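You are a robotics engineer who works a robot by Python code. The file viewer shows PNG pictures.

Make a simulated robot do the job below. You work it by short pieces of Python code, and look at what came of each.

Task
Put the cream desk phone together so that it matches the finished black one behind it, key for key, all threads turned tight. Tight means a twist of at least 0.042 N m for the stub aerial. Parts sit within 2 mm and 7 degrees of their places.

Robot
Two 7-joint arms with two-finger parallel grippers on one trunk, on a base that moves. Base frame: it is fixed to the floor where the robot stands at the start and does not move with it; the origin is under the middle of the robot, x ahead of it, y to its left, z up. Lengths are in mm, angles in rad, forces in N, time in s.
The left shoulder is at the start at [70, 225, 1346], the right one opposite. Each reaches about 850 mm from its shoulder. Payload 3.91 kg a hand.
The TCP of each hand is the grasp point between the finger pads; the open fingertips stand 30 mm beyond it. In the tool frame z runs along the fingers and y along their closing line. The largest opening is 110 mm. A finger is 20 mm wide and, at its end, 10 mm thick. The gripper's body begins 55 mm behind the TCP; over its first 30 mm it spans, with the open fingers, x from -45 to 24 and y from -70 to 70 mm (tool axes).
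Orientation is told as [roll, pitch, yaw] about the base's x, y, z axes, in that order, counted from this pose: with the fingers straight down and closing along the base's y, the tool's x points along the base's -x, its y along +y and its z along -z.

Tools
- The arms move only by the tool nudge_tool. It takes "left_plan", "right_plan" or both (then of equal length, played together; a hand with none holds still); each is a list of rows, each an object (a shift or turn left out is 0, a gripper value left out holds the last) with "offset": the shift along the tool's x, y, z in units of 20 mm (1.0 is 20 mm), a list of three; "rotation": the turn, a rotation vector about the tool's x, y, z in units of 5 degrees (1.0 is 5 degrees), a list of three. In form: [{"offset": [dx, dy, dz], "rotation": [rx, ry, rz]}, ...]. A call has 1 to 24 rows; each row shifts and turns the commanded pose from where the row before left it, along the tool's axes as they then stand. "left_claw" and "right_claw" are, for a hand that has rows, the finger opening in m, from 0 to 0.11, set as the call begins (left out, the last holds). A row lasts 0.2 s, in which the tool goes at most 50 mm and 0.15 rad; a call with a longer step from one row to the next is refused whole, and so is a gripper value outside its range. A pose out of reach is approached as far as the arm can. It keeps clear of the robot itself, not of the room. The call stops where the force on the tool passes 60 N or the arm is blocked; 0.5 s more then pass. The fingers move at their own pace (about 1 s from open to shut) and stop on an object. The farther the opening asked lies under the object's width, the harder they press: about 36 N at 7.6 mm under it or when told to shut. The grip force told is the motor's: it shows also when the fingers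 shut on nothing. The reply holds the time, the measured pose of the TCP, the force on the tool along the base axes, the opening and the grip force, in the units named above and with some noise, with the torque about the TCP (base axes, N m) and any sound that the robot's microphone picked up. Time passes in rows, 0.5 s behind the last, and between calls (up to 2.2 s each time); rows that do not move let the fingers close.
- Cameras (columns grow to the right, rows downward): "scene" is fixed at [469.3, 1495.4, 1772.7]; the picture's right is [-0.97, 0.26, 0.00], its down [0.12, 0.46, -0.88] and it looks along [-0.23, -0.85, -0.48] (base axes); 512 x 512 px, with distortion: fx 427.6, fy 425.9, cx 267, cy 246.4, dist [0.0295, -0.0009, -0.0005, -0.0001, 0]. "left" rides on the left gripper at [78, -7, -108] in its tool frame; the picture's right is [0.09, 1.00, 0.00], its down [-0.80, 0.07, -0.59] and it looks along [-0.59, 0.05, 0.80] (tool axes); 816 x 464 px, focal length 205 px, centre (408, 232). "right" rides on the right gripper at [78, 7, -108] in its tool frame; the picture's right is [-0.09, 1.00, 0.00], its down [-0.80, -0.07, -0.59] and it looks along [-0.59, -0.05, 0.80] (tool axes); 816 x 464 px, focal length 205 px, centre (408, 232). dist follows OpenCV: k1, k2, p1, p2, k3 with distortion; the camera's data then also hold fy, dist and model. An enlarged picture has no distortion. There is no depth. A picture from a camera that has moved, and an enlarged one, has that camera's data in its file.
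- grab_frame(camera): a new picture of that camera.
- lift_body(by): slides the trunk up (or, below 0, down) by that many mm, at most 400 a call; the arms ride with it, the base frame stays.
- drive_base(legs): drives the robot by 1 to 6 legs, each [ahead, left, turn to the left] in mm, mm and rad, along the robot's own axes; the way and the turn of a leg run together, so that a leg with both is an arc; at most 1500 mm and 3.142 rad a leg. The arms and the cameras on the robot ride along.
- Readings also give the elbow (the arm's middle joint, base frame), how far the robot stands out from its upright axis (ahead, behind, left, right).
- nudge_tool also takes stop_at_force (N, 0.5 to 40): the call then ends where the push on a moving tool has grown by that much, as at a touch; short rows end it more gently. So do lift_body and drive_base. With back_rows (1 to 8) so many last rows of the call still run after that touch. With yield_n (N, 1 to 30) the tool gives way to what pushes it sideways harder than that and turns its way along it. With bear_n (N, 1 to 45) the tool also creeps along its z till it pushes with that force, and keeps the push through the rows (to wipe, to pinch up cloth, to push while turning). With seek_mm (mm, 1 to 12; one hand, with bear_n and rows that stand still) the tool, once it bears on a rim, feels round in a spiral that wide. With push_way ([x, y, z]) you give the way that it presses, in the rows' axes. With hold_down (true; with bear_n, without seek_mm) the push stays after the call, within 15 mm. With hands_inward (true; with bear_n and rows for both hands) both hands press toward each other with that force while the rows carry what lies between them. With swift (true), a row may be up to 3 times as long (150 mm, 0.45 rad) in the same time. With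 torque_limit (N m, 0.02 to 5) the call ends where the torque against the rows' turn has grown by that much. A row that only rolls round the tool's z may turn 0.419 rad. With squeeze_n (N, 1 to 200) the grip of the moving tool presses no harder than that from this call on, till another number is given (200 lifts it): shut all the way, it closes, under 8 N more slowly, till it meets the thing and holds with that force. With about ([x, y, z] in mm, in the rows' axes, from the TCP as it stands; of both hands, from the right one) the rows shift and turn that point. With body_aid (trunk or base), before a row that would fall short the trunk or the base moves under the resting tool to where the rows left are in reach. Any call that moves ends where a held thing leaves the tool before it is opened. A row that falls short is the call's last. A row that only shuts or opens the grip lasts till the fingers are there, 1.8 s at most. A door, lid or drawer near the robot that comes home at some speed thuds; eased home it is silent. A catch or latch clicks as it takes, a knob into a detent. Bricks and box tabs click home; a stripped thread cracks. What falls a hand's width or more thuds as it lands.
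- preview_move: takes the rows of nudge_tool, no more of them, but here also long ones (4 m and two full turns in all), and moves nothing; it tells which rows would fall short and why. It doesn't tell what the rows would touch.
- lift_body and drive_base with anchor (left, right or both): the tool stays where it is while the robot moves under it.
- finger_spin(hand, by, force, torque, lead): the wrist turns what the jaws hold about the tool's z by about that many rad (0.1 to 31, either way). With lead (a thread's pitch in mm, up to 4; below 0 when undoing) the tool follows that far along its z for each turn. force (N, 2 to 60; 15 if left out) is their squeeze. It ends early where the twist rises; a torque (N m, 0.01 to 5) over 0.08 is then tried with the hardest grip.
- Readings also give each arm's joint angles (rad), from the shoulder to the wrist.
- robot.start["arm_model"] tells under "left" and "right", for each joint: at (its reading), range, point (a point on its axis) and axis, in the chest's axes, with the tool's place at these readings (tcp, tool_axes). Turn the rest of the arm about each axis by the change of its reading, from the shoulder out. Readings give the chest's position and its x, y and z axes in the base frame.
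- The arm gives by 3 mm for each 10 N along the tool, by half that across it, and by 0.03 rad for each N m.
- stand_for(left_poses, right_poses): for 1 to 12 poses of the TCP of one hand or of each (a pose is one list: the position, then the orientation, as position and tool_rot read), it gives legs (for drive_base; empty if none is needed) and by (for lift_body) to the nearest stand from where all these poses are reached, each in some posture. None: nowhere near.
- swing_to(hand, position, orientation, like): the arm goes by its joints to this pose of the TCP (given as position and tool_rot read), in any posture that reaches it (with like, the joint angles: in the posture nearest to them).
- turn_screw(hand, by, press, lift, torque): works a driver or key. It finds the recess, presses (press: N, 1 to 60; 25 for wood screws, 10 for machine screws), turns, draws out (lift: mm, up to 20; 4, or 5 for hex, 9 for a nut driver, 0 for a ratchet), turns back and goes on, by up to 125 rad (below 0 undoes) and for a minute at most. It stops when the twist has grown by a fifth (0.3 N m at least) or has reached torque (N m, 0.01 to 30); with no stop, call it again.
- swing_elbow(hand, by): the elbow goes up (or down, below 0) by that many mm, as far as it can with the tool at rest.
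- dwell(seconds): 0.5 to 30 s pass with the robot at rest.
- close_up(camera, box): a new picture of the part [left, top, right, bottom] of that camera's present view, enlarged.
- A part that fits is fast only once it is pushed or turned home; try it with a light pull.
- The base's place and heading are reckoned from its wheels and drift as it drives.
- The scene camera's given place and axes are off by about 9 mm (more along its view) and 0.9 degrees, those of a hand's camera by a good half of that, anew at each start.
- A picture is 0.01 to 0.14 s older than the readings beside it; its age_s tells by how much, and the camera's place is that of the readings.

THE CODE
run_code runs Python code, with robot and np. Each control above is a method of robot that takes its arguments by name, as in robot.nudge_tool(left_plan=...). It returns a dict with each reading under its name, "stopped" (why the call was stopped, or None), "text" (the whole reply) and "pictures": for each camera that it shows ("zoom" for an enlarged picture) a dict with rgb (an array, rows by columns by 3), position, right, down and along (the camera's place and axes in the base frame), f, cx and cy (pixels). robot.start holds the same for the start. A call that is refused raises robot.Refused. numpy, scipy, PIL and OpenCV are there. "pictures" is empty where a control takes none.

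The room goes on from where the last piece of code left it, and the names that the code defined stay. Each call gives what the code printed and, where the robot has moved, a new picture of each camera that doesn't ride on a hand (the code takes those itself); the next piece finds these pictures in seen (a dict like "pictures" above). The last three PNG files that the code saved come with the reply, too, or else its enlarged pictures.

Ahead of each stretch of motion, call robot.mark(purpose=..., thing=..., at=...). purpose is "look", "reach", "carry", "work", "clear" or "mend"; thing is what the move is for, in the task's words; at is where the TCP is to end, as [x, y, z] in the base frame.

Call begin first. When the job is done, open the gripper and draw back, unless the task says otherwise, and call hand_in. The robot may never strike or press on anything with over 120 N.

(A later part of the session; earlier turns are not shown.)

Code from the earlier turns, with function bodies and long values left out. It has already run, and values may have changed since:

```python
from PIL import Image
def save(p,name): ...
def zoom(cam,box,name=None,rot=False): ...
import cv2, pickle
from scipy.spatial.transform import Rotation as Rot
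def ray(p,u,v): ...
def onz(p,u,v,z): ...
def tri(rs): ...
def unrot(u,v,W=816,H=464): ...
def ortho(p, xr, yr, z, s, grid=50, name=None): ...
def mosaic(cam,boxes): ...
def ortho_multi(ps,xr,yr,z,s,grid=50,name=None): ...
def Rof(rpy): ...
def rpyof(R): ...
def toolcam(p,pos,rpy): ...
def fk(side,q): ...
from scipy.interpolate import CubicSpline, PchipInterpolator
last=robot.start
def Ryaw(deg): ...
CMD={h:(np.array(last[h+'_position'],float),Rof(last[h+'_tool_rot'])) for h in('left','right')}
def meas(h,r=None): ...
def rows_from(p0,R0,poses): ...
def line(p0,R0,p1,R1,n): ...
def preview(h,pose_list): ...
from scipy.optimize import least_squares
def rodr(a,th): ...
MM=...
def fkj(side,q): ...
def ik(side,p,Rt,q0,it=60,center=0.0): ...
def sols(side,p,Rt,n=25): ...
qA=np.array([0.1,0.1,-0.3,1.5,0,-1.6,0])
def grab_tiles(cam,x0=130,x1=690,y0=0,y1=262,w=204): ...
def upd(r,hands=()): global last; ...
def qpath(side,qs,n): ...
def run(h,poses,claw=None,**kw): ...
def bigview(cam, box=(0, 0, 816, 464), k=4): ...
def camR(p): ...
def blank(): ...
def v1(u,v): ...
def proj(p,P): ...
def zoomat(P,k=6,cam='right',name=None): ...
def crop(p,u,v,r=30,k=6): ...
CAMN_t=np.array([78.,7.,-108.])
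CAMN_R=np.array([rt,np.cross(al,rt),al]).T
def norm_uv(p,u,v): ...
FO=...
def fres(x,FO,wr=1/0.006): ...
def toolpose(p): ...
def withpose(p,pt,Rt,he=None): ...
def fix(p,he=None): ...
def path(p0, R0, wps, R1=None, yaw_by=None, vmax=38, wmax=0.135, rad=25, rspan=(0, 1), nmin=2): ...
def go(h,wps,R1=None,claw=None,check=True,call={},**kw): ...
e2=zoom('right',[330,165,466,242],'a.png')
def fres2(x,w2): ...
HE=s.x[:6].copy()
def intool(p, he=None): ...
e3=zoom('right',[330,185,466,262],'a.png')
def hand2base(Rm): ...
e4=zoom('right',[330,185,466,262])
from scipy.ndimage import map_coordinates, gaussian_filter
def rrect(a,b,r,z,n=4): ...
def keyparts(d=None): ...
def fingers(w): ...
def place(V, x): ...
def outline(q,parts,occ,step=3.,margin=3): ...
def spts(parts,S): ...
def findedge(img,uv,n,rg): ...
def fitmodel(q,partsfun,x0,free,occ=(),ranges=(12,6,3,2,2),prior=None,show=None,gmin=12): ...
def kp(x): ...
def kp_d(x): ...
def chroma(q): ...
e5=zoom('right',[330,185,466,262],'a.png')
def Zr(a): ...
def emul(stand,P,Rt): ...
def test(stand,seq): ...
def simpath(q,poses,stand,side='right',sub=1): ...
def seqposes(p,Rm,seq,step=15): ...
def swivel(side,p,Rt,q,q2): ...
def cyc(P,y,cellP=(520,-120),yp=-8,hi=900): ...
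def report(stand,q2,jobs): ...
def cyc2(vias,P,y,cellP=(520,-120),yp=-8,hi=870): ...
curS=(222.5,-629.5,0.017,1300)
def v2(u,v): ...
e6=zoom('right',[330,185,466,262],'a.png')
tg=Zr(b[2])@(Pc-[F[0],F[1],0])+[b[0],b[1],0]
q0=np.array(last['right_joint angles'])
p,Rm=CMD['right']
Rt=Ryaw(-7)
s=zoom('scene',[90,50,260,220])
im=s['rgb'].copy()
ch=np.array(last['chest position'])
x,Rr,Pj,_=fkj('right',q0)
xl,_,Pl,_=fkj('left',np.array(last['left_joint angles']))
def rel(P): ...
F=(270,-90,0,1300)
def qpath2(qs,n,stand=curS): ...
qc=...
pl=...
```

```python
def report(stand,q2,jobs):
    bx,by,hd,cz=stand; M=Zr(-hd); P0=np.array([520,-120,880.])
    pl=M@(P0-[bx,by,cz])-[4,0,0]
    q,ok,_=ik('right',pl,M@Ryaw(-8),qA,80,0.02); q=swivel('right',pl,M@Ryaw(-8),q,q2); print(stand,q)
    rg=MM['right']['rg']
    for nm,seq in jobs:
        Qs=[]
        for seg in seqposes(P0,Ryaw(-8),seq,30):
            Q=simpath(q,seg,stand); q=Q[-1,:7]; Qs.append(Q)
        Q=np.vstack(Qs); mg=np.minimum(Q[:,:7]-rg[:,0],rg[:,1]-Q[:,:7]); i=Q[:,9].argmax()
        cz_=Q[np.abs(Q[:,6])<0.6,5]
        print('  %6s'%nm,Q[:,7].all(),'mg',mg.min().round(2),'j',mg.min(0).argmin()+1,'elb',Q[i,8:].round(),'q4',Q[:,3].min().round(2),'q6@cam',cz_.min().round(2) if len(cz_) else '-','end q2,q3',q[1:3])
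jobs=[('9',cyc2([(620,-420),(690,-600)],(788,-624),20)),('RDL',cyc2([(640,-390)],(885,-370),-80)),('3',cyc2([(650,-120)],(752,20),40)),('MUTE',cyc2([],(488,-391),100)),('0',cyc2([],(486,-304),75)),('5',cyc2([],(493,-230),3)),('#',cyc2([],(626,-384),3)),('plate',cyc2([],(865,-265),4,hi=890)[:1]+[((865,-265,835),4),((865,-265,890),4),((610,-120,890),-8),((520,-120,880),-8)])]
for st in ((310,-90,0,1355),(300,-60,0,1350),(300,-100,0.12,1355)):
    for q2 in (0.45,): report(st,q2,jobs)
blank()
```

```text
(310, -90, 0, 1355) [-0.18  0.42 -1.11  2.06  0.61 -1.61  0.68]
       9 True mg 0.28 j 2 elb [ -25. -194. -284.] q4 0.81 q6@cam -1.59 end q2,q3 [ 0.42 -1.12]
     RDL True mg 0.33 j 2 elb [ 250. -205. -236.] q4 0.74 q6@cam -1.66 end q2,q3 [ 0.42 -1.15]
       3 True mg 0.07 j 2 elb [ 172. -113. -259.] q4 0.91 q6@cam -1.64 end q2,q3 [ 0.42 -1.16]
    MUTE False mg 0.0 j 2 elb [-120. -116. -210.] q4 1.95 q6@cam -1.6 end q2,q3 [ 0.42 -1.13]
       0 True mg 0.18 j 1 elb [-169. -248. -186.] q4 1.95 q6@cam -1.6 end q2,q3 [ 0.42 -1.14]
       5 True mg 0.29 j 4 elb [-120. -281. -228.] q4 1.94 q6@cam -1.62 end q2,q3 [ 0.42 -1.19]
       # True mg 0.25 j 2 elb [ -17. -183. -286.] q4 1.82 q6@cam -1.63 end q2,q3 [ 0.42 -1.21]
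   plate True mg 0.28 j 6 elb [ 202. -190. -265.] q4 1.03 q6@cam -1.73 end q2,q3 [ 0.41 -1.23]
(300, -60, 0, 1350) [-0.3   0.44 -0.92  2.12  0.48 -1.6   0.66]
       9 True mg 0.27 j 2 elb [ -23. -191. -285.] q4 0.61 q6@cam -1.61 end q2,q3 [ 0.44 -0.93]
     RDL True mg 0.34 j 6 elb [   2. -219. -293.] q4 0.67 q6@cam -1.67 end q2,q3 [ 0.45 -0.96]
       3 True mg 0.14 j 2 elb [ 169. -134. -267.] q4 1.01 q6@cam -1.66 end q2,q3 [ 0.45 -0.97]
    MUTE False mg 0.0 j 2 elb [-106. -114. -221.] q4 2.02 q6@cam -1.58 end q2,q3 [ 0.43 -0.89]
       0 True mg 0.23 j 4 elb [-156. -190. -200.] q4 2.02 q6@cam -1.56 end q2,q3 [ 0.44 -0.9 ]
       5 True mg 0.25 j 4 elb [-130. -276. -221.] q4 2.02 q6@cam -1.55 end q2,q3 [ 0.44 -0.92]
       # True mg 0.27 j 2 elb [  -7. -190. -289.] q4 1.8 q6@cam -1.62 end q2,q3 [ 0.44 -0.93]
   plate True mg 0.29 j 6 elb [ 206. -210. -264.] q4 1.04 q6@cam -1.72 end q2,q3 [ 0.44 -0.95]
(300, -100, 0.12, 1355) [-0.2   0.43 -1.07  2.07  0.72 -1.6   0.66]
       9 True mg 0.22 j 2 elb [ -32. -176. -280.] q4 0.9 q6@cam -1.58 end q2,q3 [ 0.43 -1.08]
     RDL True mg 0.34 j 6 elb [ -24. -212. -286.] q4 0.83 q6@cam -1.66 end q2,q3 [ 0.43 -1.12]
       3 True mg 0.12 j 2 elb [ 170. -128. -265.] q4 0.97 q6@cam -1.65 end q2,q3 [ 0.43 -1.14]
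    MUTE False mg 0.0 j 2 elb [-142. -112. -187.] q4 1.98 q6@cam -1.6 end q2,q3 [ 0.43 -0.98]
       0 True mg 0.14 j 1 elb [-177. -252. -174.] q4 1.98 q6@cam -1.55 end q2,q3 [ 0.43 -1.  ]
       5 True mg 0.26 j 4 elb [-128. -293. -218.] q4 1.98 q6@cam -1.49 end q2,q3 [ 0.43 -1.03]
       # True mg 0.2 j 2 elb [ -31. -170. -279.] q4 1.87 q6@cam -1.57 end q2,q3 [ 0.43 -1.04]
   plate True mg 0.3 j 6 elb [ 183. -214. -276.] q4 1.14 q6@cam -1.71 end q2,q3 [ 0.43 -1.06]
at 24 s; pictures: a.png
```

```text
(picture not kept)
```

```python
jobs=[('MUTE',cyc2([],(488,-391),100)),('0',cyc2([],(486,-304),165)),('5',cyc2([],(493,-230),3)),('#',cyc2([],(626,-384),3)),('8',cyc2([],(648,-268),35)),('1',cyc2([],(528,-203),-80)),
      ('*',[((562,-203,870),-90),((562,-203,815),-90),((562,-203,870),-90),((530,-140,880),-8),((505,-70,880),82),((505,-70,845),82),((520,-120,880),-8)]),('*3',[((562,-203,870),90),((562,-203,815),90),((562,-203,870),90),((530,-140,880),-8),((505,-70,880),-98),((505,-70,845),-98),((520,-120,880),-8)])]
for st in ((150,-30,0,1355),(130,-60,0,1355),(150,-80,0,1355)):
    for q2 in (0.3,): report(st,q2,jobs)
N=(140,-60,0,1355)
Q=simpath(q0,line(np.array([140+485,-60-545,1005.]),Ryaw(54),np.array([560,-330,925.]),Ryaw(54),20)+line(np.array([560,-330,925.]),Ryaw(54),np.array([505,-140,880.]),Ryaw(-8),20),N); print(Q[::3])
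blank()
```

```text
(150, -30, 0, 1355) [ 0.14  0.2  -0.89  1.66  1.47 -1.82 -0.44]
    MUTE True mg 0.0 j 5 elb [  37. -188. -296.] q4 1.55 q6@cam -1.82 end q2,q3 [ 0.2  -0.89]
       0 True mg 0.0 j 7 elb [ -21. -201. -286.] q4 1.6 q6@cam -1.81 end q2,q3 [ 0.18 -0.82]
       5 True mg 0.0 j 5 elb [  22. -172. -292.] q4 1.55 q6@cam -1.82 end q2,q3 [ 0.2  -0.89]
       # True mg 0.0 j 5 elb [  85. -203. -299.] q4 1.14 q6@cam -1.82 end q2,q3 [ 0.2  -0.89]
       8 True mg 0.0 j 5 elb [ 166. -184. -280.] q4 1.17 q6@cam -1.82 end q2,q3 [ 0.2  -0.89]
       1 True mg 0.0 j 5 elb [  66. -145. -290.] q4 1.53 q6@cam -1.81 end q2,q3 [ 0.16 -0.72]
       * True mg 0.0 j 5 elb [  98. -145. -288.] q4 1.42 q6@cam -1.76 end q2,q3 [ 0.16 -0.71]
      *3 True mg 0.0 j 5 elb [  88. -191. -297.] q4 1.51 q6@cam -1.78 end q2,q3 [ 0.14 -0.64]
(130, -60, 0, 1355) [ 0.21  0.1  -0.9   1.54  1.47 -1.8  -0.44]
    MUTE True mg 0.0 j 5 elb [ 104. -175. -294.] q4 1.43 q6@cam -1.81 end q2,q3 [ 0.1 -0.9]
       0 True mg 0.0 j 5 elb [ 102. -181. -295.] q4 1.45 q6@cam -1.8 end q2,q3 [ 0.1 -0.9]
       5 True mg 0.0 j 5 elb [  51. -145. -289.] q4 1.43 q6@cam -1.8 end q2,q3 [ 0.1 -0.9]
       # True mg 0.0 j 5 elb [ 104. -175. -294.] q4 1.1 q6@cam -1.8 end q2,q3 [ 0.1 -0.9]
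       8 True mg 0.0 j 5 elb [ 104. -175. -294.] q4 1.09 q6@cam -1.8 end q2,q3 [ 0.1 -0.9]
       1 True mg 0.0 j 5 elb [  84. -143. -289.] q4 1.45 q6@cam -1.8 end q2,q3 [ 0.09 -0.75]
       * True mg 0.0 j 5 elb [ 115. -139. -284.] q4 1.33 q6@cam -1.73 end q2,q3 [ 0.08 -0.74]
      *3 True mg 0.0 j 5 elb [ 103. -157. -290.] q4 1.38 q6@cam -1.76 end q2,q3 [ 0.08 -0.67]
(150, -80, 0, 1355) [ 0.21  0.11 -0.99  1.57  1.48 -1.81 -0.36]
    MUTE True mg 0.0 j 5 elb [  95. -180. -295.] q4 1.46 q6@cam -1.81 end q2,q3 [ 0.11 -0.99]
       0 True mg 0.0 j 5 elb [  95. -182. -296.] q4 1.47 q6@cam -1.81 end q2,q3 [ 0.11 -0.99]
       5 True mg 0.0 j 5 elb [  31. -147. -288.] q4 1.46 q6@cam -1.81 end q2,q3 [ 0.11 -0.99]
       # True mg 0.0 j 5 elb [  95. -180. -295.] q4 1.2 q6@cam -1.81 end q2,q3 [ 0.11 -0.99]
       8 True mg 0.0 j 5 elb [ 161. -174. -280.] q4 1.17 q6@cam -1.81 end q2,q3 [ 0.11 -0.99]
       1 True mg 0.0 j 5 elb [  65. -144. -289.] q4 1.49 q6@cam -1.81 end q2,q3 [ 0.1  -0.83]
       * True mg 0.0 j 5 elb [  97. -139. -286.] q4 1.38 q6@cam -1.75 end q2,q3 [ 0.1  -0.82]
      *3 True mg 0.0 j 5 elb [  96. -159. -291.] q4 1.4 q6@cam -1.76 end q2,q3 [ 0.1  -0.76]
[[   0.46    0.27    0.69    1.34   -0.35   -1.88   -1.33    1.    207.64 -313.7  -247.72]
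 [   0.38    0.17    0.67    1.47   -0.35   -1.89   -1.29    1.    189.77 -285.2  -265.53]
 [   0.3     0.08    0.63    1.58   -0.34   -1.9    -1.24    1.    169.39 -259.57 -278.76]
 [   0.21    0.01    0.57    1.68   -0.34   -1.89   -1.18    1.    146.94 -237.61 -288.12]
 [   0.13   -0.04    0.49    1.75   -0.33   -1.87   -1.11    1.    123.19 -220.21 -294.18]
 [   0.05   -0.07    0.39    1.81   -0.32   -1.84   -1.02    1.     99.29 -208.22 -297.54]
 [  -0.03   -0.09    0.28    1.85   -0.31   -1.81   -0.92    1.     76.8  -202.22 -298.89]
 [  -0.09   -0.07    0.17    1.88   -0.26   -1.78   -0.76    1.     59.35 -204.   -299.15]
 [  -0.13   -0.05    0.06    1.89   -0.19   -1.76   -0.56    1.     46.17 -209.92 -298.88]
 [  -0.17   -0.01   -0.05    1.9    -0.11   -1.74   -0.36    1.     36.9  -217.73 -298.35]
 [  -0.18    0.02   -0.16    1.9    -0.03   -1.72   -0.15    1.     31.96 -226.26 -297.84]
 [  -0.18    0.06   -0.28    1.89    0.06   -1.7     0.04    1.     31.4  -234.16 -297.56]
 [  -0.17    0.08   -0.4     1.86    0.14   -1.68    0.24    1.     34.84 -240.14 -297.63]
 [  -0.14    0.1    -0.51    1.83    0.23   -1.66    0.43    1.     41.5  -243.03 -298.05]]
at 24 s; pictures: a.png
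```

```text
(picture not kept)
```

```python
def report2(stand,q,P0,R0,jobs):
    rg=MM['right']['rg']
    for nm,seq in jobs:
        Qs=[]
        for seg in seqposes(P0,R0,seq,30):
            Q=simpath(q,seg,stand); q=Q[-1,:7]; Qs.append(Q); P0,R0=seg[-1]
        Q=np.vstack(Qs); mg=np.minimum(Q[:,:7]-rg[:,0],rg[:,1]-Q[:,:7]); i=Q[:,9].argmax()
        cz_=Q[np.abs(Q[:,6])<0.6,5]
        print('  %6s'%nm,Q[:,7].all(),'mg',mg.min().round(2),'j',mg.min(0).argmin()+1,'elb',Q[i,8:].round(),'q4',Q[:,3].min().round(2),'q6@cam',cz_.min().round(2) if len(cz_) else '-','end',q)
for N in ((150,-20,0,1395),(130,0,0,1395),(120,-10,0.1,1395)):
    print(N); P0=Zr(N[2])@[485,-545,0]+[N[0],N[1],1045]
    report2(N,q0,P0,Ryaw(54+np.degrees(N[2])),[('in',[((590,-330,930),40),((505,-140,885),-8),((505,-140,845),-8),((520,-120,880),-8)])]+jobs)
blank()
```

```text
(150, -20, 0, 1395)
      in True mg 0.14 j 6 elb [  65. -219. -300.] q4 1.37 q6@cam -1.66 end [-0.16  0.07 -0.46  1.72  0.37 -1.55  0.23]
    MUTE True mg 0.32 j 2 elb [   9. -207. -294.] q4 1.51 q6@cam -1.55 end [-0.16  0.07 -0.45  1.72  0.34 -1.55  0.25]
       0 True mg 0.08 j 5 elb [  36. -225. -298.] q4 1.57 q6@cam -1.55 end [-0.17  0.07 -0.44  1.73  0.28 -1.55  0.31]
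       5 True mg 0.4 j 2 elb [  -7. -221. -291.] q4 1.62 q6@cam -1.55 end [-0.16  0.07 -0.44  1.73  0.29 -1.55  0.3 ]
       # True mg 0.39 j 2 elb [  60. -221. -300.] q4 1.12 q6@cam -1.55 end [-0.16  0.07 -0.44  1.73  0.29 -1.55  0.3 ]
       8 True mg 0.4 j 2 elb [  74. -221. -300.] q4 1.12 q6@cam -1.55 end [-0.16  0.07 -0.44  1.73  0.29 -1.55  0.3 ]
       1 True mg 0.25 j 2 elb [  40. -176. -295.] q4 1.51 q6@cam -1.55 end [-0.16  0.07 -0.45  1.73  0.33 -1.55  0.27]
       * True mg 0.22 j 2 elb [  78. -166. -294.] q4 1.38 q6@cam -1.55 end [-0.16  0.07 -0.46  1.72  0.39 -1.55  0.22]
      *3 True mg 0.25 j 2 elb [  50. -167. -294.] q4 1.43 q6@cam -1.55 end [-0.16  0.07 -0.44  1.73  0.31 -1.55  0.28]
(130, 0, 0, 1395)
      in True mg 0.14 j 6 elb [  29. -220. -297.] q4 1.35 q6@cam -1.66 end [-0.13  0.04 -0.38  1.68  0.38 -1.55  0.14]
    MUTE True mg 0.34 j 2 elb [  25. -212. -297.] q4 1.43 q6@cam -1.55 end [-0.13  0.04 -0.38  1.69  0.36 -1.55  0.16]
       0 True mg 0.1 j 5 elb [  47. -218. -299.] q4 1.49 q6@cam -1.55 end [-0.13  0.04 -0.37  1.69  0.29 -1.55  0.21]
       5 True mg 0.38 j 2 elb [  12. -216. -295.] q4 1.58 q6@cam -1.55 end [-0.13  0.04 -0.37  1.69  0.3  -1.55  0.21]
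       # True mg 0.4 j 2 elb [  47. -218. -299.] q4 0.99 q6@cam -1.55 end [-0.13  0.04 -0.37  1.69  0.31 -1.55  0.2 ]
       8 True mg 0.4 j 2 elb [  47. -218. -299.] q4 1.01 q6@cam -1.55 end [-0.13  0.04 -0.37  1.69  0.31 -1.55  0.2 ]
       1 True mg 0.24 j 2 elb [  62. -173. -296.] q4 1.45 q6@cam -1.55 end [-0.13  0.04 -0.38  1.69  0.34 -1.55  0.17]
       * True mg 0.21 j 2 elb [ 101. -165. -292.] q4 1.32 q6@cam -1.55 end [-0.12  0.04 -0.39  1.68  0.4  -1.55  0.13]
      *3 True mg 0.22 j 2 elb [  62. -160. -293.] q4 1.37 q6@cam -1.55 end [-0.13  0.04 -0.37  1.69  0.32 -1.55  0.19]
(120, -10, 0.1, 1395)
      in True mg 0.15 j 6 elb [  19. -219. -296.] q4 1.36 q6@cam -1.65 end [-0.16  0.04 -0.3   1.72  0.39 -1.55  0.15]
    MUTE True mg 0.31 j 2 elb [  16. -203. -295.] q4 1.47 q6@cam -1.55 end [-0.16  0.04 -0.3   1.72  0.37 -1.55  0.17]
       0 True mg 0.1 j 5 elb [   9. -217. -294.] q4 1.53 q6@cam -1.55 end [-0.17  0.04 -0.29  1.72  0.3  -1.55  0.23]
       5 True mg 0.35 j 2 elb [   2. -209. -293.] q4 1.61 q6@cam -1.55 end [-0.17  0.04 -0.29  1.72  0.31 -1.55  0.22]
       # True mg 0.39 j 2 elb [  37. -218. -298.] q4 1.05 q6@cam -1.55 end [-0.17  0.04 -0.29  1.72  0.32 -1.55  0.21]
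       8 True mg 0.4 j 2 elb [  37. -218. -298.] q4 1.07 q6@cam -1.55 end [-0.17  0.04 -0.29  1.72  0.32 -1.55  0.21]
       1 True mg 0.23 j 2 elb [  55. -171. -295.] q4 1.49 q6@cam -1.55 end [-0.16  0.04 -0.3   1.72  0.36 -1.55  0.18]
       * True mg 0.21 j 2 elb [  94. -167. -293.] q4 1.36 q6@cam -1.55 end [-0.16  0.04 -0.31  1.71  0.42 -1.55  0.13]
      *3 True mg 0.23 j 2 elb [  58. -163. -294.] q4 1.41 q6@cam -1.55 end [-0.17  0.04 -0.29  1.72  0.34 -1.55  0.2 ]
at 24 s; pictures: a.png
```

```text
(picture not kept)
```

```python
robot.mark(purpose='carry',thing='END key',at=[500,-143,845])
r=upd(robot.lift_body(by=95),['left','right']); print(r['stopped'],r['right_position'],r['right_width'],r['chest position'])
r=upd(robot.drive_base(legs=[[-74,630,-0.017]]),['left','right']); print(r['text'])
V5=bigview('right',(100,0,816,300))
Image.fromarray(V5['rgb'][::-1,::-1]).resize((1432,600)).save('a.png')
```

```text
None [711.9, -1163.4, 1043.0] 15.8 [227.5, -628.6, 1393.5]
t: 29.9
left_position: [523.6, 504.4, 1153.6]
left_tool_rot: [0.448, -0.655, 0.293]
left_force: [0.2, 0.7, -0.2]
left_torque: [-0.01, -0.03, -0.01]
left_width: 109.7
left_finger_force: 0.1
left_joint angles: [-0.351, 0.323, 0.518, 2.307, 0.183, -1.489, -0.012]
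left_elbow: [132.2, 328.1, 1123.9]
right_position: [622.7, -548.2, 1043.6]
right_tool_rot: [0.002, 0.001, 0.943]
right_force: [1.1, -0.1, -0.2]
right_torque: [0.03, -0.02, 0.04]
right_width: 15.8
right_finger_force: 10.5
right_joint angles: [0.468, 0.279, 0.707, 1.342, -0.34, -1.888, -1.361]
right_elbow: [353.4, -323.9, 1146.8]
trunk travel left (down, up): [-890.0, 50.0]
robot x, y, heading: [145.2, -3.9, 0.001]
stands out: [539.0, 265.0, 578.0, 629.0]
chest position: [147.0, -6.9, 1395.7]
chest axes: [[1.0, 0.0013, -0.003], [-0.0013, 1.0, 0.0014], [0.003, -0.0014, 1.0]]
stops so far: 1
at 30 s; pictures: scene, a.png
```

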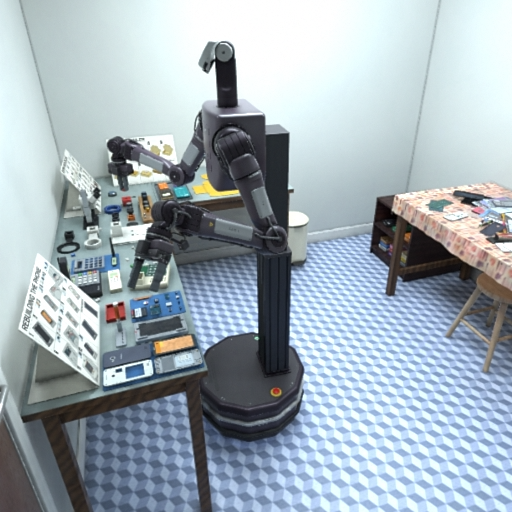

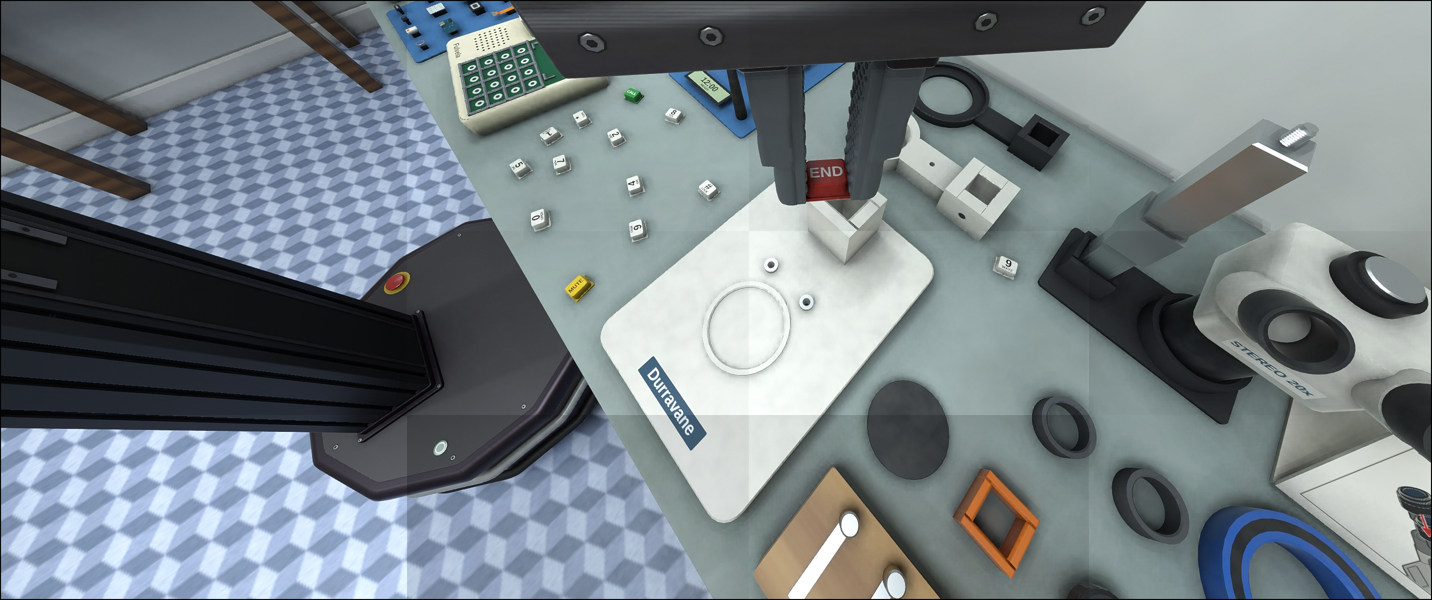

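```python
ortho(fix(V5),(450,720),(-430,-160),789.6,3.2,50,'a.png')
ortho(fix(V5),(450,650),(-200,0),808,4,50,'b.png');
```

```text
at 30 s; pictures: a.png, b.png
```

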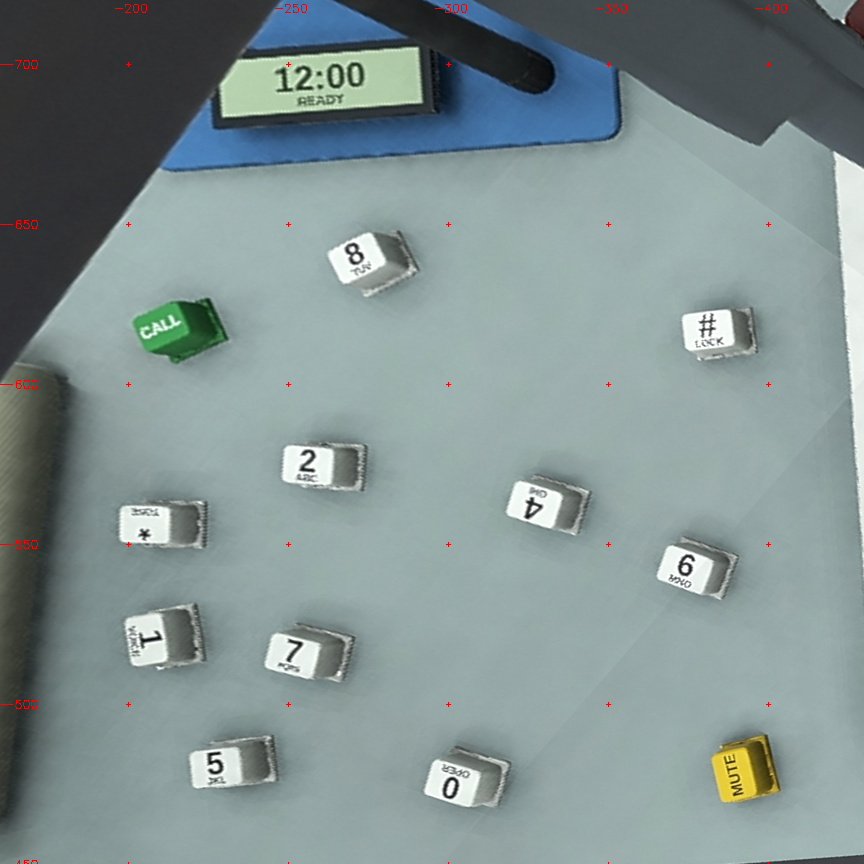

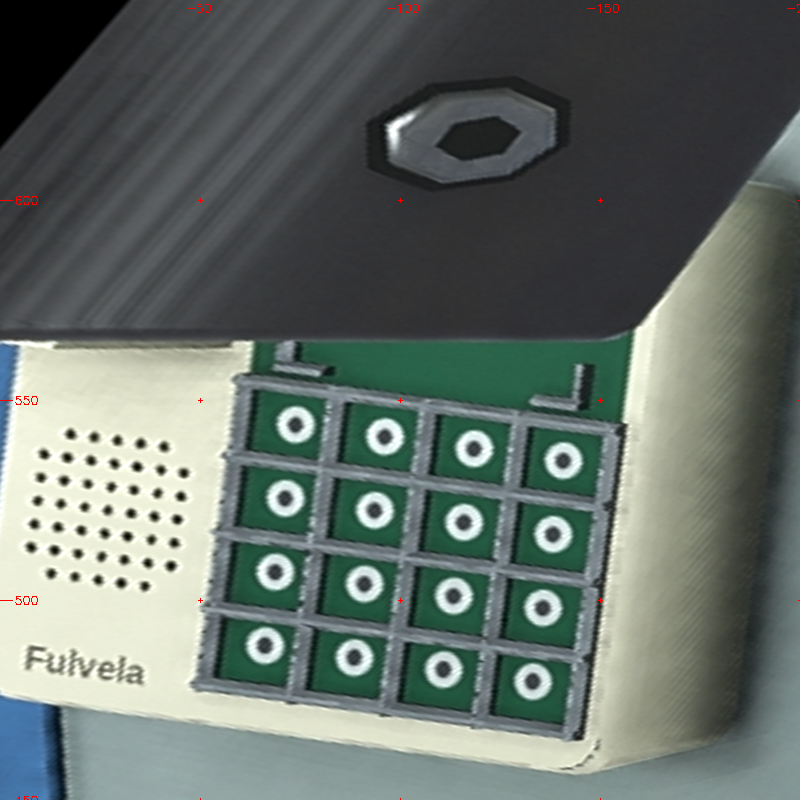

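```python
def cur_stand():
    b=last['robot x, y, heading']; return (b[0],b[1],b[2],last['chest position'][2])
def simcheck(pl,q=None):
    Q=simpath(last['right_joint angles'] if q is None else q,pl,cur_stand()); i=Q[:,9].argmax(); cz_=Q[np.abs(Q[:,6])<0.6,5]
    rg=MM['right']['rg']; mg=np.minimum(Q[:,:7]-rg[:,0],rg[:,1]-Q[:,:7])
    print('  sim n',len(pl),Q[:,7].all(),'mg',mg.min().round(2),'j',mg.min(0).argmin()+1,'elb',Q[i,8:].round(),'q6@cam',cz_.min().round(2) if len(cz_) else '-','end',Q[-1,:7]); return Q
CMD['right']=((meas('right')[0]+toolpose(V5)[0])/2,Ryaw(54))
pl=path(*CMD['right'],[(560,-300,915),(482,-136,890)],Ryaw(-8),rad=120,rspan=(0.4,1)); simcheck(pl)
robot.mark(purpose='carry',thing='END key',at=[481,-135,843])
r=go('right',[(560,-300,915),(482,-136,890)],Ryaw(-8),rad=120,rspan=(0.4,1)); print(r['right_joint angles'])
V6=bigview('right',(136,100,680,300),6)
Image.fromarray(V6['rgb'][::-1,::-1]).resize((1632,600)).save('a.png')
```

```text
sim n 15 True mg 0.13 j 6 elb [  46. -215. -299.] q6@cam -1.64 end [-0.3   0.12 -0.39  1.87  0.34 -1.56  0.21]
right pos [ 481.4 -134.4  892.5] err [-0.6  1.6  2.5] rot err [ 4.66  4.39 -1.38] F [0.0, 0.6, -0.6] w 15.8 gf 10.2 stop None t 34.0
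[-0.291, 0.117, -0.391, 1.885, 0.314, -1.573, 0.234]
at 34 s; pictures: scene, a.png
```

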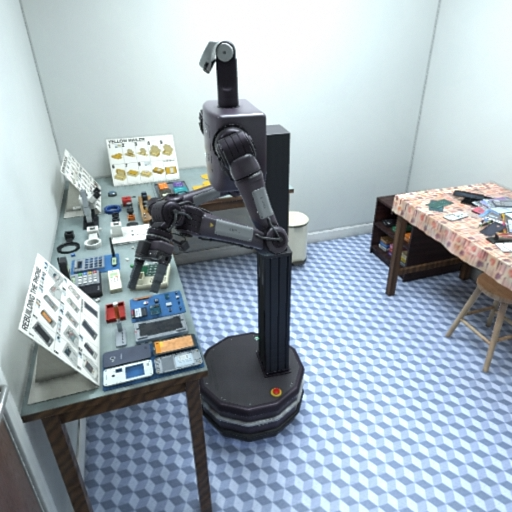

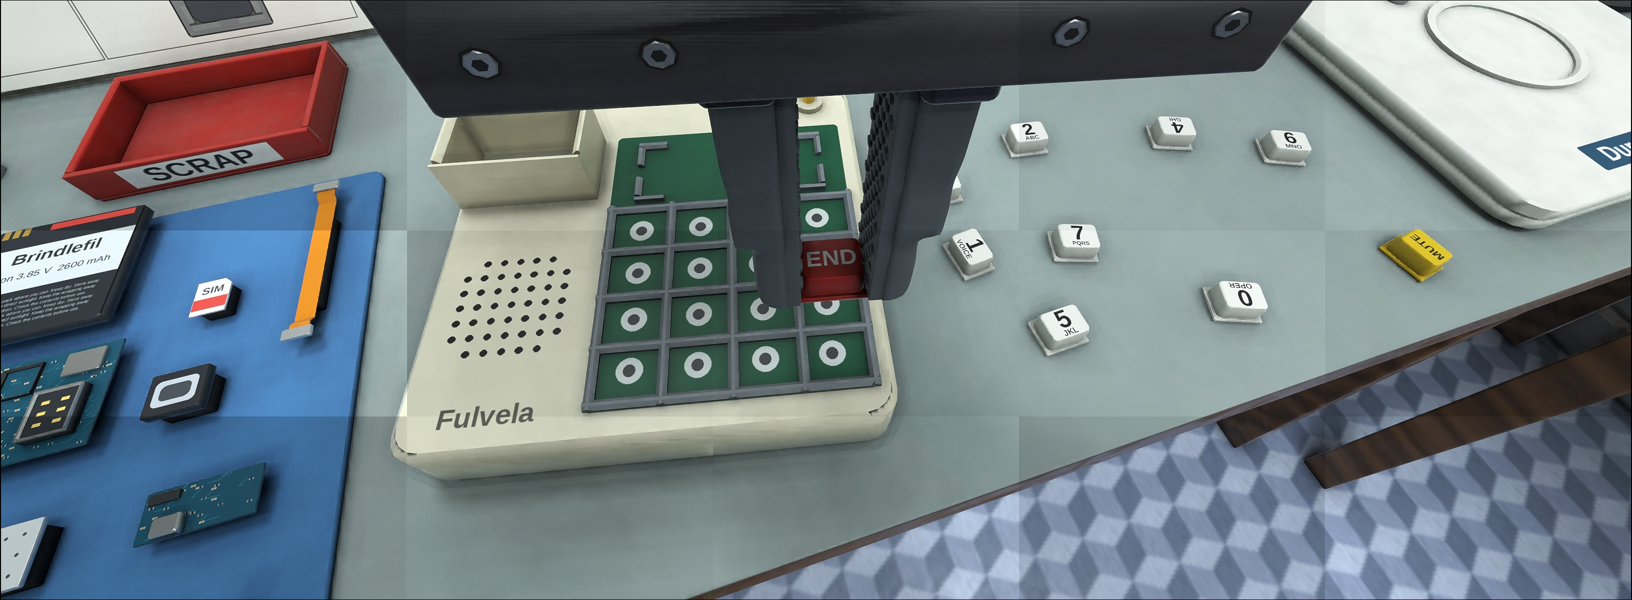

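```python
def patch(q,T,c,half,s):
    # rectified patch in a frame T=(R,t) around local point c; rows: +X up, cols: +Y left
    n=int(half*s); a=-(np.arange(-n,n+1))/s
    P=np.stack([np.repeat(a[:,None],2*n+1,1)+c[0],np.repeat(a[None],2*n+1,0)+c[1],np.full((2*n+1,2*n+1),c[2])],-1)@T[0].T+T[1]
    uv=proj(q,P).astype(np.float32)-0.5
    Hh,W=q['rgb'].shape[:2]
    if uv.min()<2 or uv[...,0].max()>W-3 or uv[...,1].max()>Hh-3: return None,a
    return cv2.remap(q['rgb'],uv[...,0],uv[...,1],cv2.INTER_LINEAR),a
def blob(q,T,c,r0,r1,srch,s=8):
    # dark disc of radius r0 in a bright surround out to r1
    im,a=patch(q,T,c,r1+srch+0.4,s)
    if im is None: return None
    g=im.astype(np.float32)[...,0]
    m=int(r1*s); yy,xx=np.mgrid[-m:m+1,-m:m+1]/s; rr=np.hypot(xx,yy)
    tpl=np.clip((rr-r0)*s/1.5+0.5,0,1).astype(np.float32); mask=(rr<=r1).astype(np.float32)
    sc=cv2.matchTemplate(g,tpl,cv2.TM_CCOEFF_NORMED,mask=mask); sc=np.nan_to_num(sc,posinf=0,neginf=0)
    i,j=np.unravel_index(sc.argmax(),sc.shape)
    if i in(0,sc.shape[0]-1) or j in(0,sc.shape[1]-1): return None
    di=0.5*(sc[i-1,j]-sc[i+1,j])/(sc[i-1,j]-2*sc[i,j]+sc[i+1,j]); dj=0.5*(sc[i,j-1]-sc[i,j+1])/(sc[i,j-1]-2*sc[i,j]+sc[i,j+1])
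    loc=np.array([c[0]+a[0]-(i+di+m)/s,c[1]+a[0]-(j+dj+m)/s,c[2]])
    w=g[i:i+2*m+1,j:j+2*m+1]; con=np.median(w[(rr>r0+.3)&(rr<r1)])-np.median(w[rr<r0*0.7])
    return proj(q,T[0]@loc+T[1]),sc[i,j],con,loc
def viewT(q,T,xr,yr,z,s,grid=10,name=None):
    qq=dict(q,position=T[0].T@(q['position']-T[1]),right=T[0].T@q['right'],down=T[0].T@q['down'],along=T[0].T@q['along'])
    return ortho(qq,xr,yr,z,s,grid,name)
q6=fix(V6)
def v6(u,v): return 3264-2*u,1200-2*v
print(tri([ray(q6,*v6(832,353)),ray(fix(V5),*proj(fix(V5),[479.8,-133,808]))]),tri([ray(q6,*v6(641,230)),ray(fix(V5),*proj(fix(V5),[543.8,-74,808]))]))
A_=np.array([onz(q6,*v6(u,v),808) for u,v in((641,230),(817,217),(629,371),(832,353))]); print(A_)
PH=(Zr(np.arctan2(*(A_[0]+A_[1]-A_[2]-A_[3])[[1,0]])),A_.mean(0))
viewT(q6,PH,(-70,110),(-70,130),0,6,10,'a.png'); print(np.degrees(np.arctan2(PH[0][1,0],PH[0][0,0])))
```

```text
(array([ 480.92, -136.52,  810.87]), [0.5, 0.5]) (array([544.51, -77.79, 811.12]), [0.8, 0.8])
[[ 547.64  -76.82  808.  ]
 [ 538.33 -144.4   808.  ]
 [ 491.61  -69.51  808.  ]
 [ 482.56 -136.69  808.  ]]
-7.65371968931103
at 34 s; pictures: a.png
```

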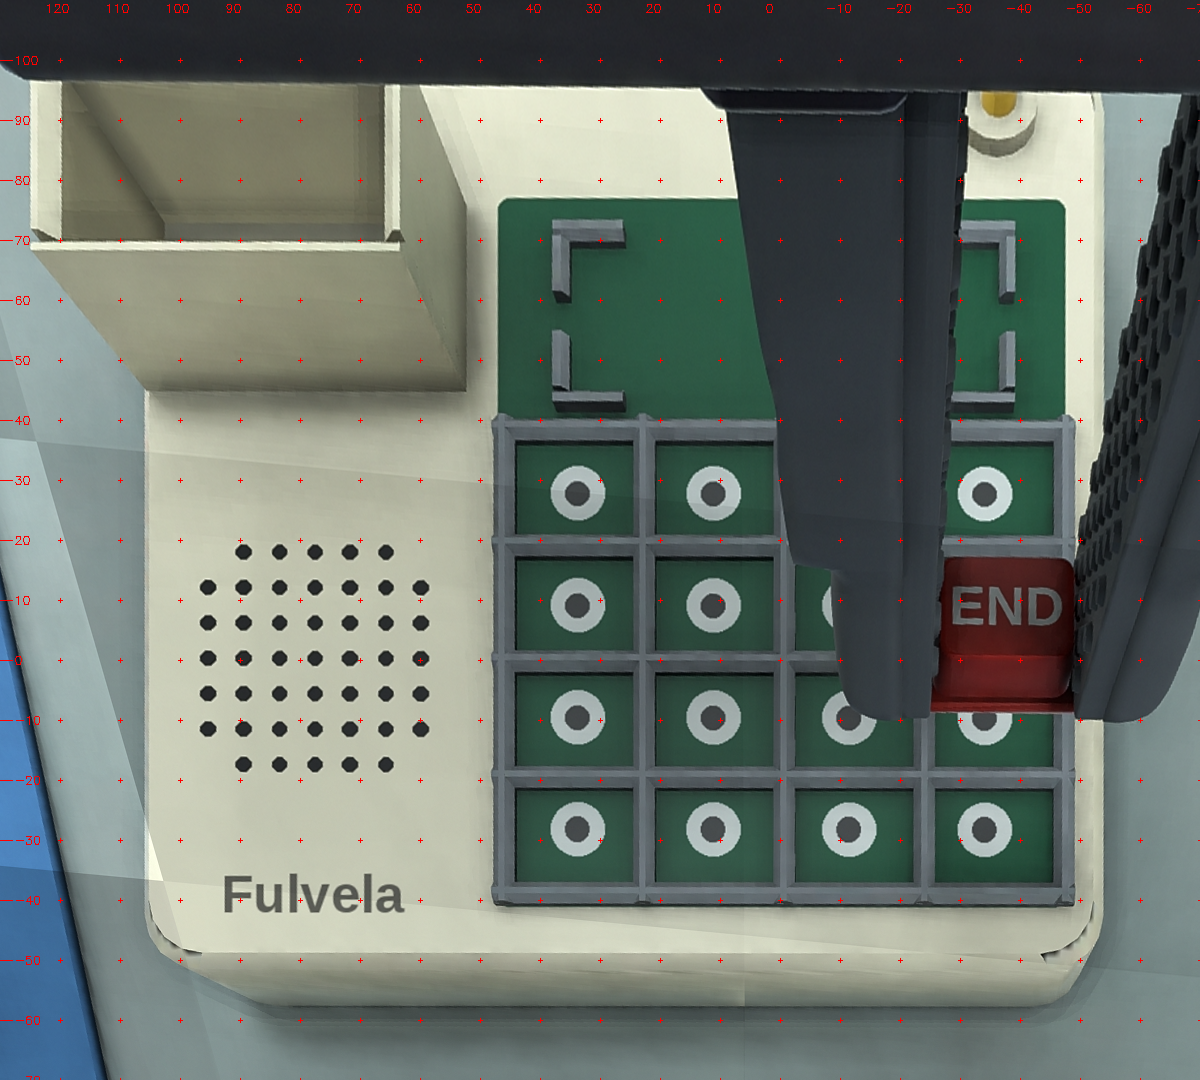

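```python
G=dict(px=18.4,py=22.3,sx=0.3,sy=76.3,sz=-0.5,sp=5.85)
def marks(G):
    M=[];K=[]
    for r_ in range(4):
        for c_ in range(4): M.append([(1.5-r_)*G['px'],(1.5-c_)*G['py'],0]);K.append(('d',r_,c_))
    for i in range(-3,4):
        for j in range(-3,4):
            if abs(i)+abs(j)<6: M.append([G['sx']+i*G['sp'],G['sy']+j*G['sp'],G['sz']]);K.append(('s',i,j))
    return np.array(M),K
def detect(q,T,srch=2.5,smin=0.85,skip=()):
    M,K=marks(G); out=[]
    for i,(m,k) in enumerate(zip(M,K)):
        if k in skip: continue
        b=blob(q,T,m,*((2.05,3.9) if k[0]=='d' else (1.3,2.7)),srch if k[0]=='d' else min(srch,2.6))
        if b is not None and b[1]>smin and b[2]>25: out.append((i,norm_uv(q,*b[0]),b[1],b[3]-m))
    return out
PH=(Zr(np.radians(-7.65)),np.array([512.7,-107.,811.]))
D6=detect(fix(V6),PH); D5=detect(fix(V5),PH,smin=0.7)
print(len(D6),len(D5),np.mean([d[3] for d in D6],0),np.mean([d[3] for d in D5],0))
VIEWS=[dict(pose=toolpose(V5),det=D5,w=0.5),dict(pose=toolpose(V6),det=D6,w=1)]
FALL=[((sx,y),uv) for (sx,y),uv in FO]+[((1,-14.85),norm_uv(e2,311.2,213.5)),((1,14.85),norm_uv(e2,551,195.3))]
GK=['px','py','sx','sy','sz','sp']
def bundle(VIEWS):
    n=len(VIEWS)
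    def f(x):
        he=x[:6]; out=[]
        Rc=CAMN_R@Rot.from_rotvec(he[3:6]).as_matrix(); t=CAMN_t+he[:3]
        for (sx,y),uv in FALL:
            d=Rc.T@(np.array([sx*x[6],y+np.sign(y)*x[7],30])-t); out+=list((d[:2]/d[2]-uv)*1229/0.4)
        out+=list(he[3:]/0.008)+[(x[7]-0.6)/0.15]
        M,_=marks(dict(zip(GK,x[12:18]))); W=M@Zr(x[11]).T+x[8:11]
        for i,v in enumerate(VIEWS):
            dd=x[18+6*i:24+6*i]; pt=v['pose'][0]+dd[:3]; Rt=Rot.from_rotvec(dd[3:]).as_matrix()@v['pose'][1]
            d=(W[[a[0] for a in v['det']]]-(pt+Rt@t))@(Rt@Rc)
            out+=list(((d[:,:2]/d[:,2:]-np.array([a[1] for a in v['det']]))*1229/0.4*v['w']).ravel())
            out+=list(dd[:3]/0.7)+list(dd[3:]/0.002)
        return np.array(out)
    x0=np.r_[HE,9.6,0.6,PH[1],np.arctan2(PH[0][1,0],PH[0][0,0]),[G[k] for k in GK],np.zeros(6*n)]
    s=least_squares(f,x0,loss='soft_l1',x_scale='jac'); sd=np.sqrt(np.diag(np.linalg.pinv(s.jac.T@s.jac))); x=s.x
    print('HE',x[:3],x[3:6]*1000,'sd',sd[:3],sd[3:6]*1000,'finger',x[6:8]); print('PH',x[8:11],np.degrees(x[11]),'sd',sd[8:11]); print('G',x[12:18],sd[12:18],'rms',np.sqrt(np.mean(s.fun**2)))
    return x
x=bundle(VIEWS); print(x[18:].reshape(-1,6)*[1,1,1,1000,1000,1000]); blank()
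```

```text
56 61 [0.86 0.43 0.  ] [-0.34  0.05  0.  ]
HE [ 4.36  4.69 -4.11] [-1.43 -2.78 -3.09] sd [0.28 0.25 0.22] [1.84 1.42 0.53] finger [9.65 0.64]
PH [ 513.07 -107.13  810.72] -7.724817354771123 sd [0.67 0.71 0.82]
G [18.41 22.34  0.45 76.65  0.04  5.83] [0.05 0.06 0.09 0.24 0.15 0.02] rms 0.3127264762094623
[[ 0.17  0.08  0.08 -0.05 -0.28 -0.33]
 [-0.17 -0.08 -0.08 -0.72  0.2  -0.31]]
at 34 s; pictures: a.png
```

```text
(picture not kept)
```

```python
HE=x[:6].copy(); G=dict(zip(GK,x[12:18])); PH=(Zr(x[11]),x[8:11].copy())
def locate(p,det,prior=None,sig=(0.7,0.002)):
    pt0,Rt0=prior or toolpose(p); M,_=marks(G); W=(M@PH[0].T+PH[1])[[a[0] for a in det]]; U=np.array([a[1] for a in det])
    Rc=CAMN_R@Rot.from_rotvec(HE[3:6]).as_matrix(); t=CAMN_t+HE[:3]
    def f(dd):
        pt=pt0+dd[:3]; Rt=Rot.from_rotvec(dd[3:]).as_matrix()@Rt0; d=(W-(pt+Rt@t))@(Rt@Rc)
        return np.r_[((d[:,:2]/d[:,2:]-U)*1229/0.35).ravel(),dd[:3]/(sig[0]*2),dd[3:]/sig[1]]
    s=least_squares(f,np.zeros(6),loss='soft_l1',x_scale=[1,1,1,.005,.005,.005]); sd=np.sqrt(np.diag(np.linalg.inv(s.jac.T@s.jac)))
    return pt0+s.x[:3],Rot.from_rotvec(s.x[3:]).as_matrix()@Rt0,dict(n=len(det),rms=round(float(np.sqrt(np.mean(s.fun[:-6]**2))*0.35),2),d=s.x[:3].round(2),dr=(s.x[3:]*1000).round(1),sd=sd[:3].round(2))
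e7=zoom('right',[330,185,466,262]); sh=[]
print(fitmodel(chroma(intool(e3)),kp,[-3.1,-0.3,-30.5,0],[0,1,2,3],fingers(29.6),ranges=(6,3,2,2)))
print(fitmodel(chroma(intool(e4)),kp,[1,0,-35,0],[0,1,2,3],fingers(29.6),ranges=(6,3,2,2)))
for e in (e5,e6,e7):
    print(fitmodel(chroma(intool(e)),kp,[1,0,-34.6,0],[0,3],fingers(15.8),ranges=(6,3,2,2),show=sh))
Image.fromarray(np.hstack(sh)).save('a.png')
print(locate(V6,D6))
```

```text
(array([ -3.1 ,  -0.26, -30.45,   0.  ]), 0.31659904571939723, 158, 0.8607594936708861)
(array([  0.73,  -0.21, -34.62,   0.  ]), 0.267284041874759, 139, 0.8273381294964028)
(array([  0.97,   0.  , -34.6 ,   0.  ]), 0.26986096068236365, 66, 1.0)
(array([  1.01,   0.  , -34.6 ,   0.  ]), 0.14343999940640334, 65, 1.0)
(array([  1.  ,   0.  , -34.6 ,   0.01]), 0.23678976100235888, 65, 0.9846153846153847)
(array([ 482.88, -135.49,  893.21]), array([[-0.99,  0.14, -0.  ],
       [ 0.14,  0.99,  0.  ],
       [ 0.01,  0.  , -1.  ]]), {'n': 56, 'rms': 0.18, 'd': array([-0.17, -0.07, -0.08]), 'dr': array([-0.7,  0.2, -0.3]), 'sd': array([0.09, 0.09, 0.13])})
at 34 s; pictures: a.png
```

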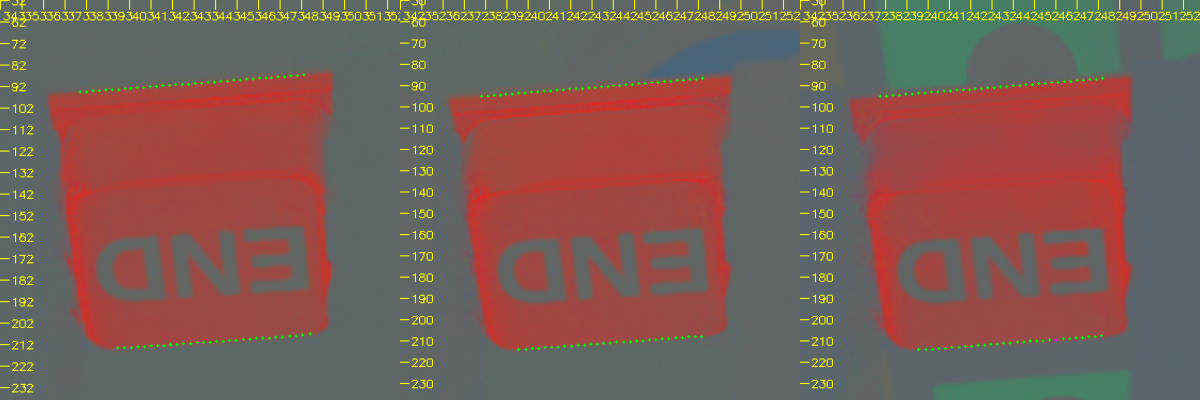

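```python
pt,Rt,info=locate(V6,D6); q6=withpose(V6,pt,Rt); q5=withpose(V5,*locate(V5,D5)[:2])
print(PH[0].T@(q6['position']-PH[1]),PH[0].T@(q5['position']-PH[1]))
a=viewT(q6,PH,(-42,42),(0,50),0,12,5); b=viewT(q5,PH,(-42,42),(0,50),0,12,5)
Image.fromarray(np.hstack([a,b])).save('a.png')
```

```text
[-107.82  -20.16  195.04] [ 119.65 -489.21  345.18]
at 34 s; pictures: a.png
```

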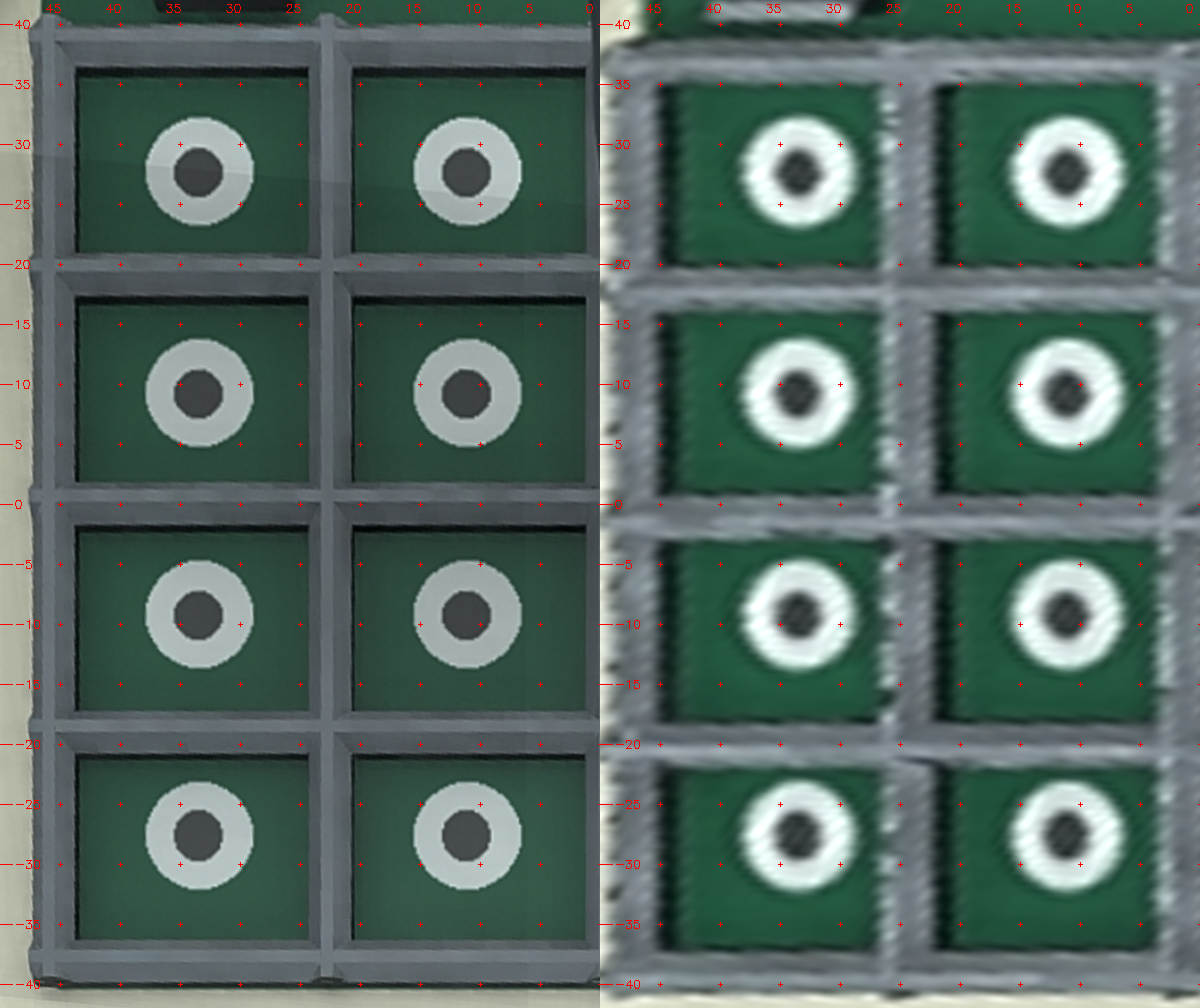

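```python
import matplotlib; matplotlib.use('Agg'); import matplotlib.pyplot as plt
def sampleT(q,T,P):
    uv=proj(q,P@T[0].T+T[1])-0.5
    return np.stack([map_coordinates(q['rgb'][...,c].astype(np.float32),[uv[...,1],uv[...,0]],order=1) for c in range(3)],-1)
fig,ax=plt.subplots(4,5,figsize=(16,10))
for k in range(5):
    X0=-0.7+(2-k)*19; t=np.arange(-4,4,0.05)
    for q,row in((q6,0),(q5,1)):
        P=np.array([[[X0+a,Y,2.55] for Y in list(np.arange(4,7,0.3))+list(np.arange(17,20,0.3))] for a in t]); ax[row,k].plot(t,sampleT(q,PH,P).mean(1)[:,[0,1]]); ax[row,k].grid(); ax[row,k].set_title('X=%.1f'%X0)
    Y0=-0.5+(2-k)*23
    for q,row in((q6,2),(q5,3)):
        P=np.array([[[X,Y0+a,2.55] for X in np.arange(-35,-23,0.3)] for a in t]); ax[row,k].plot(t,sampleT(q,PH,P).mean(1)[:,[0,1]]); ax[row,k].grid(); ax[row,k].set_title('Y=%.1f'%Y0)
plt.tight_layout(); plt.savefig('a.png',dpi=80)
```

```text
Traceback (most recent call last):
  File "code60", line 2, in <module>
    import matplotlib; matplotlib.use('Agg'); import matplotlib.pyplot as plt
    ^^^^^^^^^^^^^^^^^
ModuleNotFoundError: No module named 'matplotlib'
at 34 s; pictures: none, as the robot has not moved
```

```python
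def sampleT(q,T,P):
    uv=proj(q,P@T[0].T+T[1])-0.5
    return np.stack([map_coordinates(q['rgb'][...,c].astype(np.float32),[uv[...,1],uv[...,0]],order=1) for c in range(3)],-1)
def plotc(t,ys,title,W=300,H=200):
    im=np.full((H,W,3),255,np.uint8)
    for g in np.arange(np.ceil(t[0]),t[-1]+.01): u=int((g-t[0])/(t[-1]-t[0])*(W-1)); cv2.line(im,(u,0),(u,H),(200,200,200) if g else (0,0,255),1)
    for y,c in zip(ys.T,((255,0,0),(0,150,0))):
        cv2.polylines(im,[np.stack([(t-t[0])/(t[-1]-t[0])*(W-1),H-y/220*H],1).astype(np.int32)],False,c,1,cv2.LINE_AA)
    cv2.putText(im,title,(3,12),0,0.45,(0,0,0),1); im[:,-1]=0; im[-1]=0; return im
rows=[[],[],[],[]]; t=np.arange(-4,4.01,0.05)
for k in range(5):
    X0=-0.7+(2-k)*19; Y0=-0.5+(2-k)*23
    for q,row in((q6,0),(q5,1)):
        P=np.array([[[X0+a,Y,2.55] for Y in list(np.arange(28,31,0.3))+list(np.arange(38,41,0.3))] for a in t]); rows[row].append(plotc(t,sampleT(q,PH,P).mean(1),'X=%.1f'%X0))
        P=np.array([[[X,Y0+a,2.55] for X in np.arange(-35,-23,0.3)] for a in t]); rows[row+2].append(plotc(t,sampleT(q,PH,P).mean(1),'Y=%.1f'%Y0))
Image.fromarray(np.vstack([np.hstack(r_) for r_ in rows])).save('a.png')
viewT(q6,PH,(-44,-10),(-52,0),2.55,22,5,'b.png');
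```

```text
at 34 s; pictures: a.png, b.png
```

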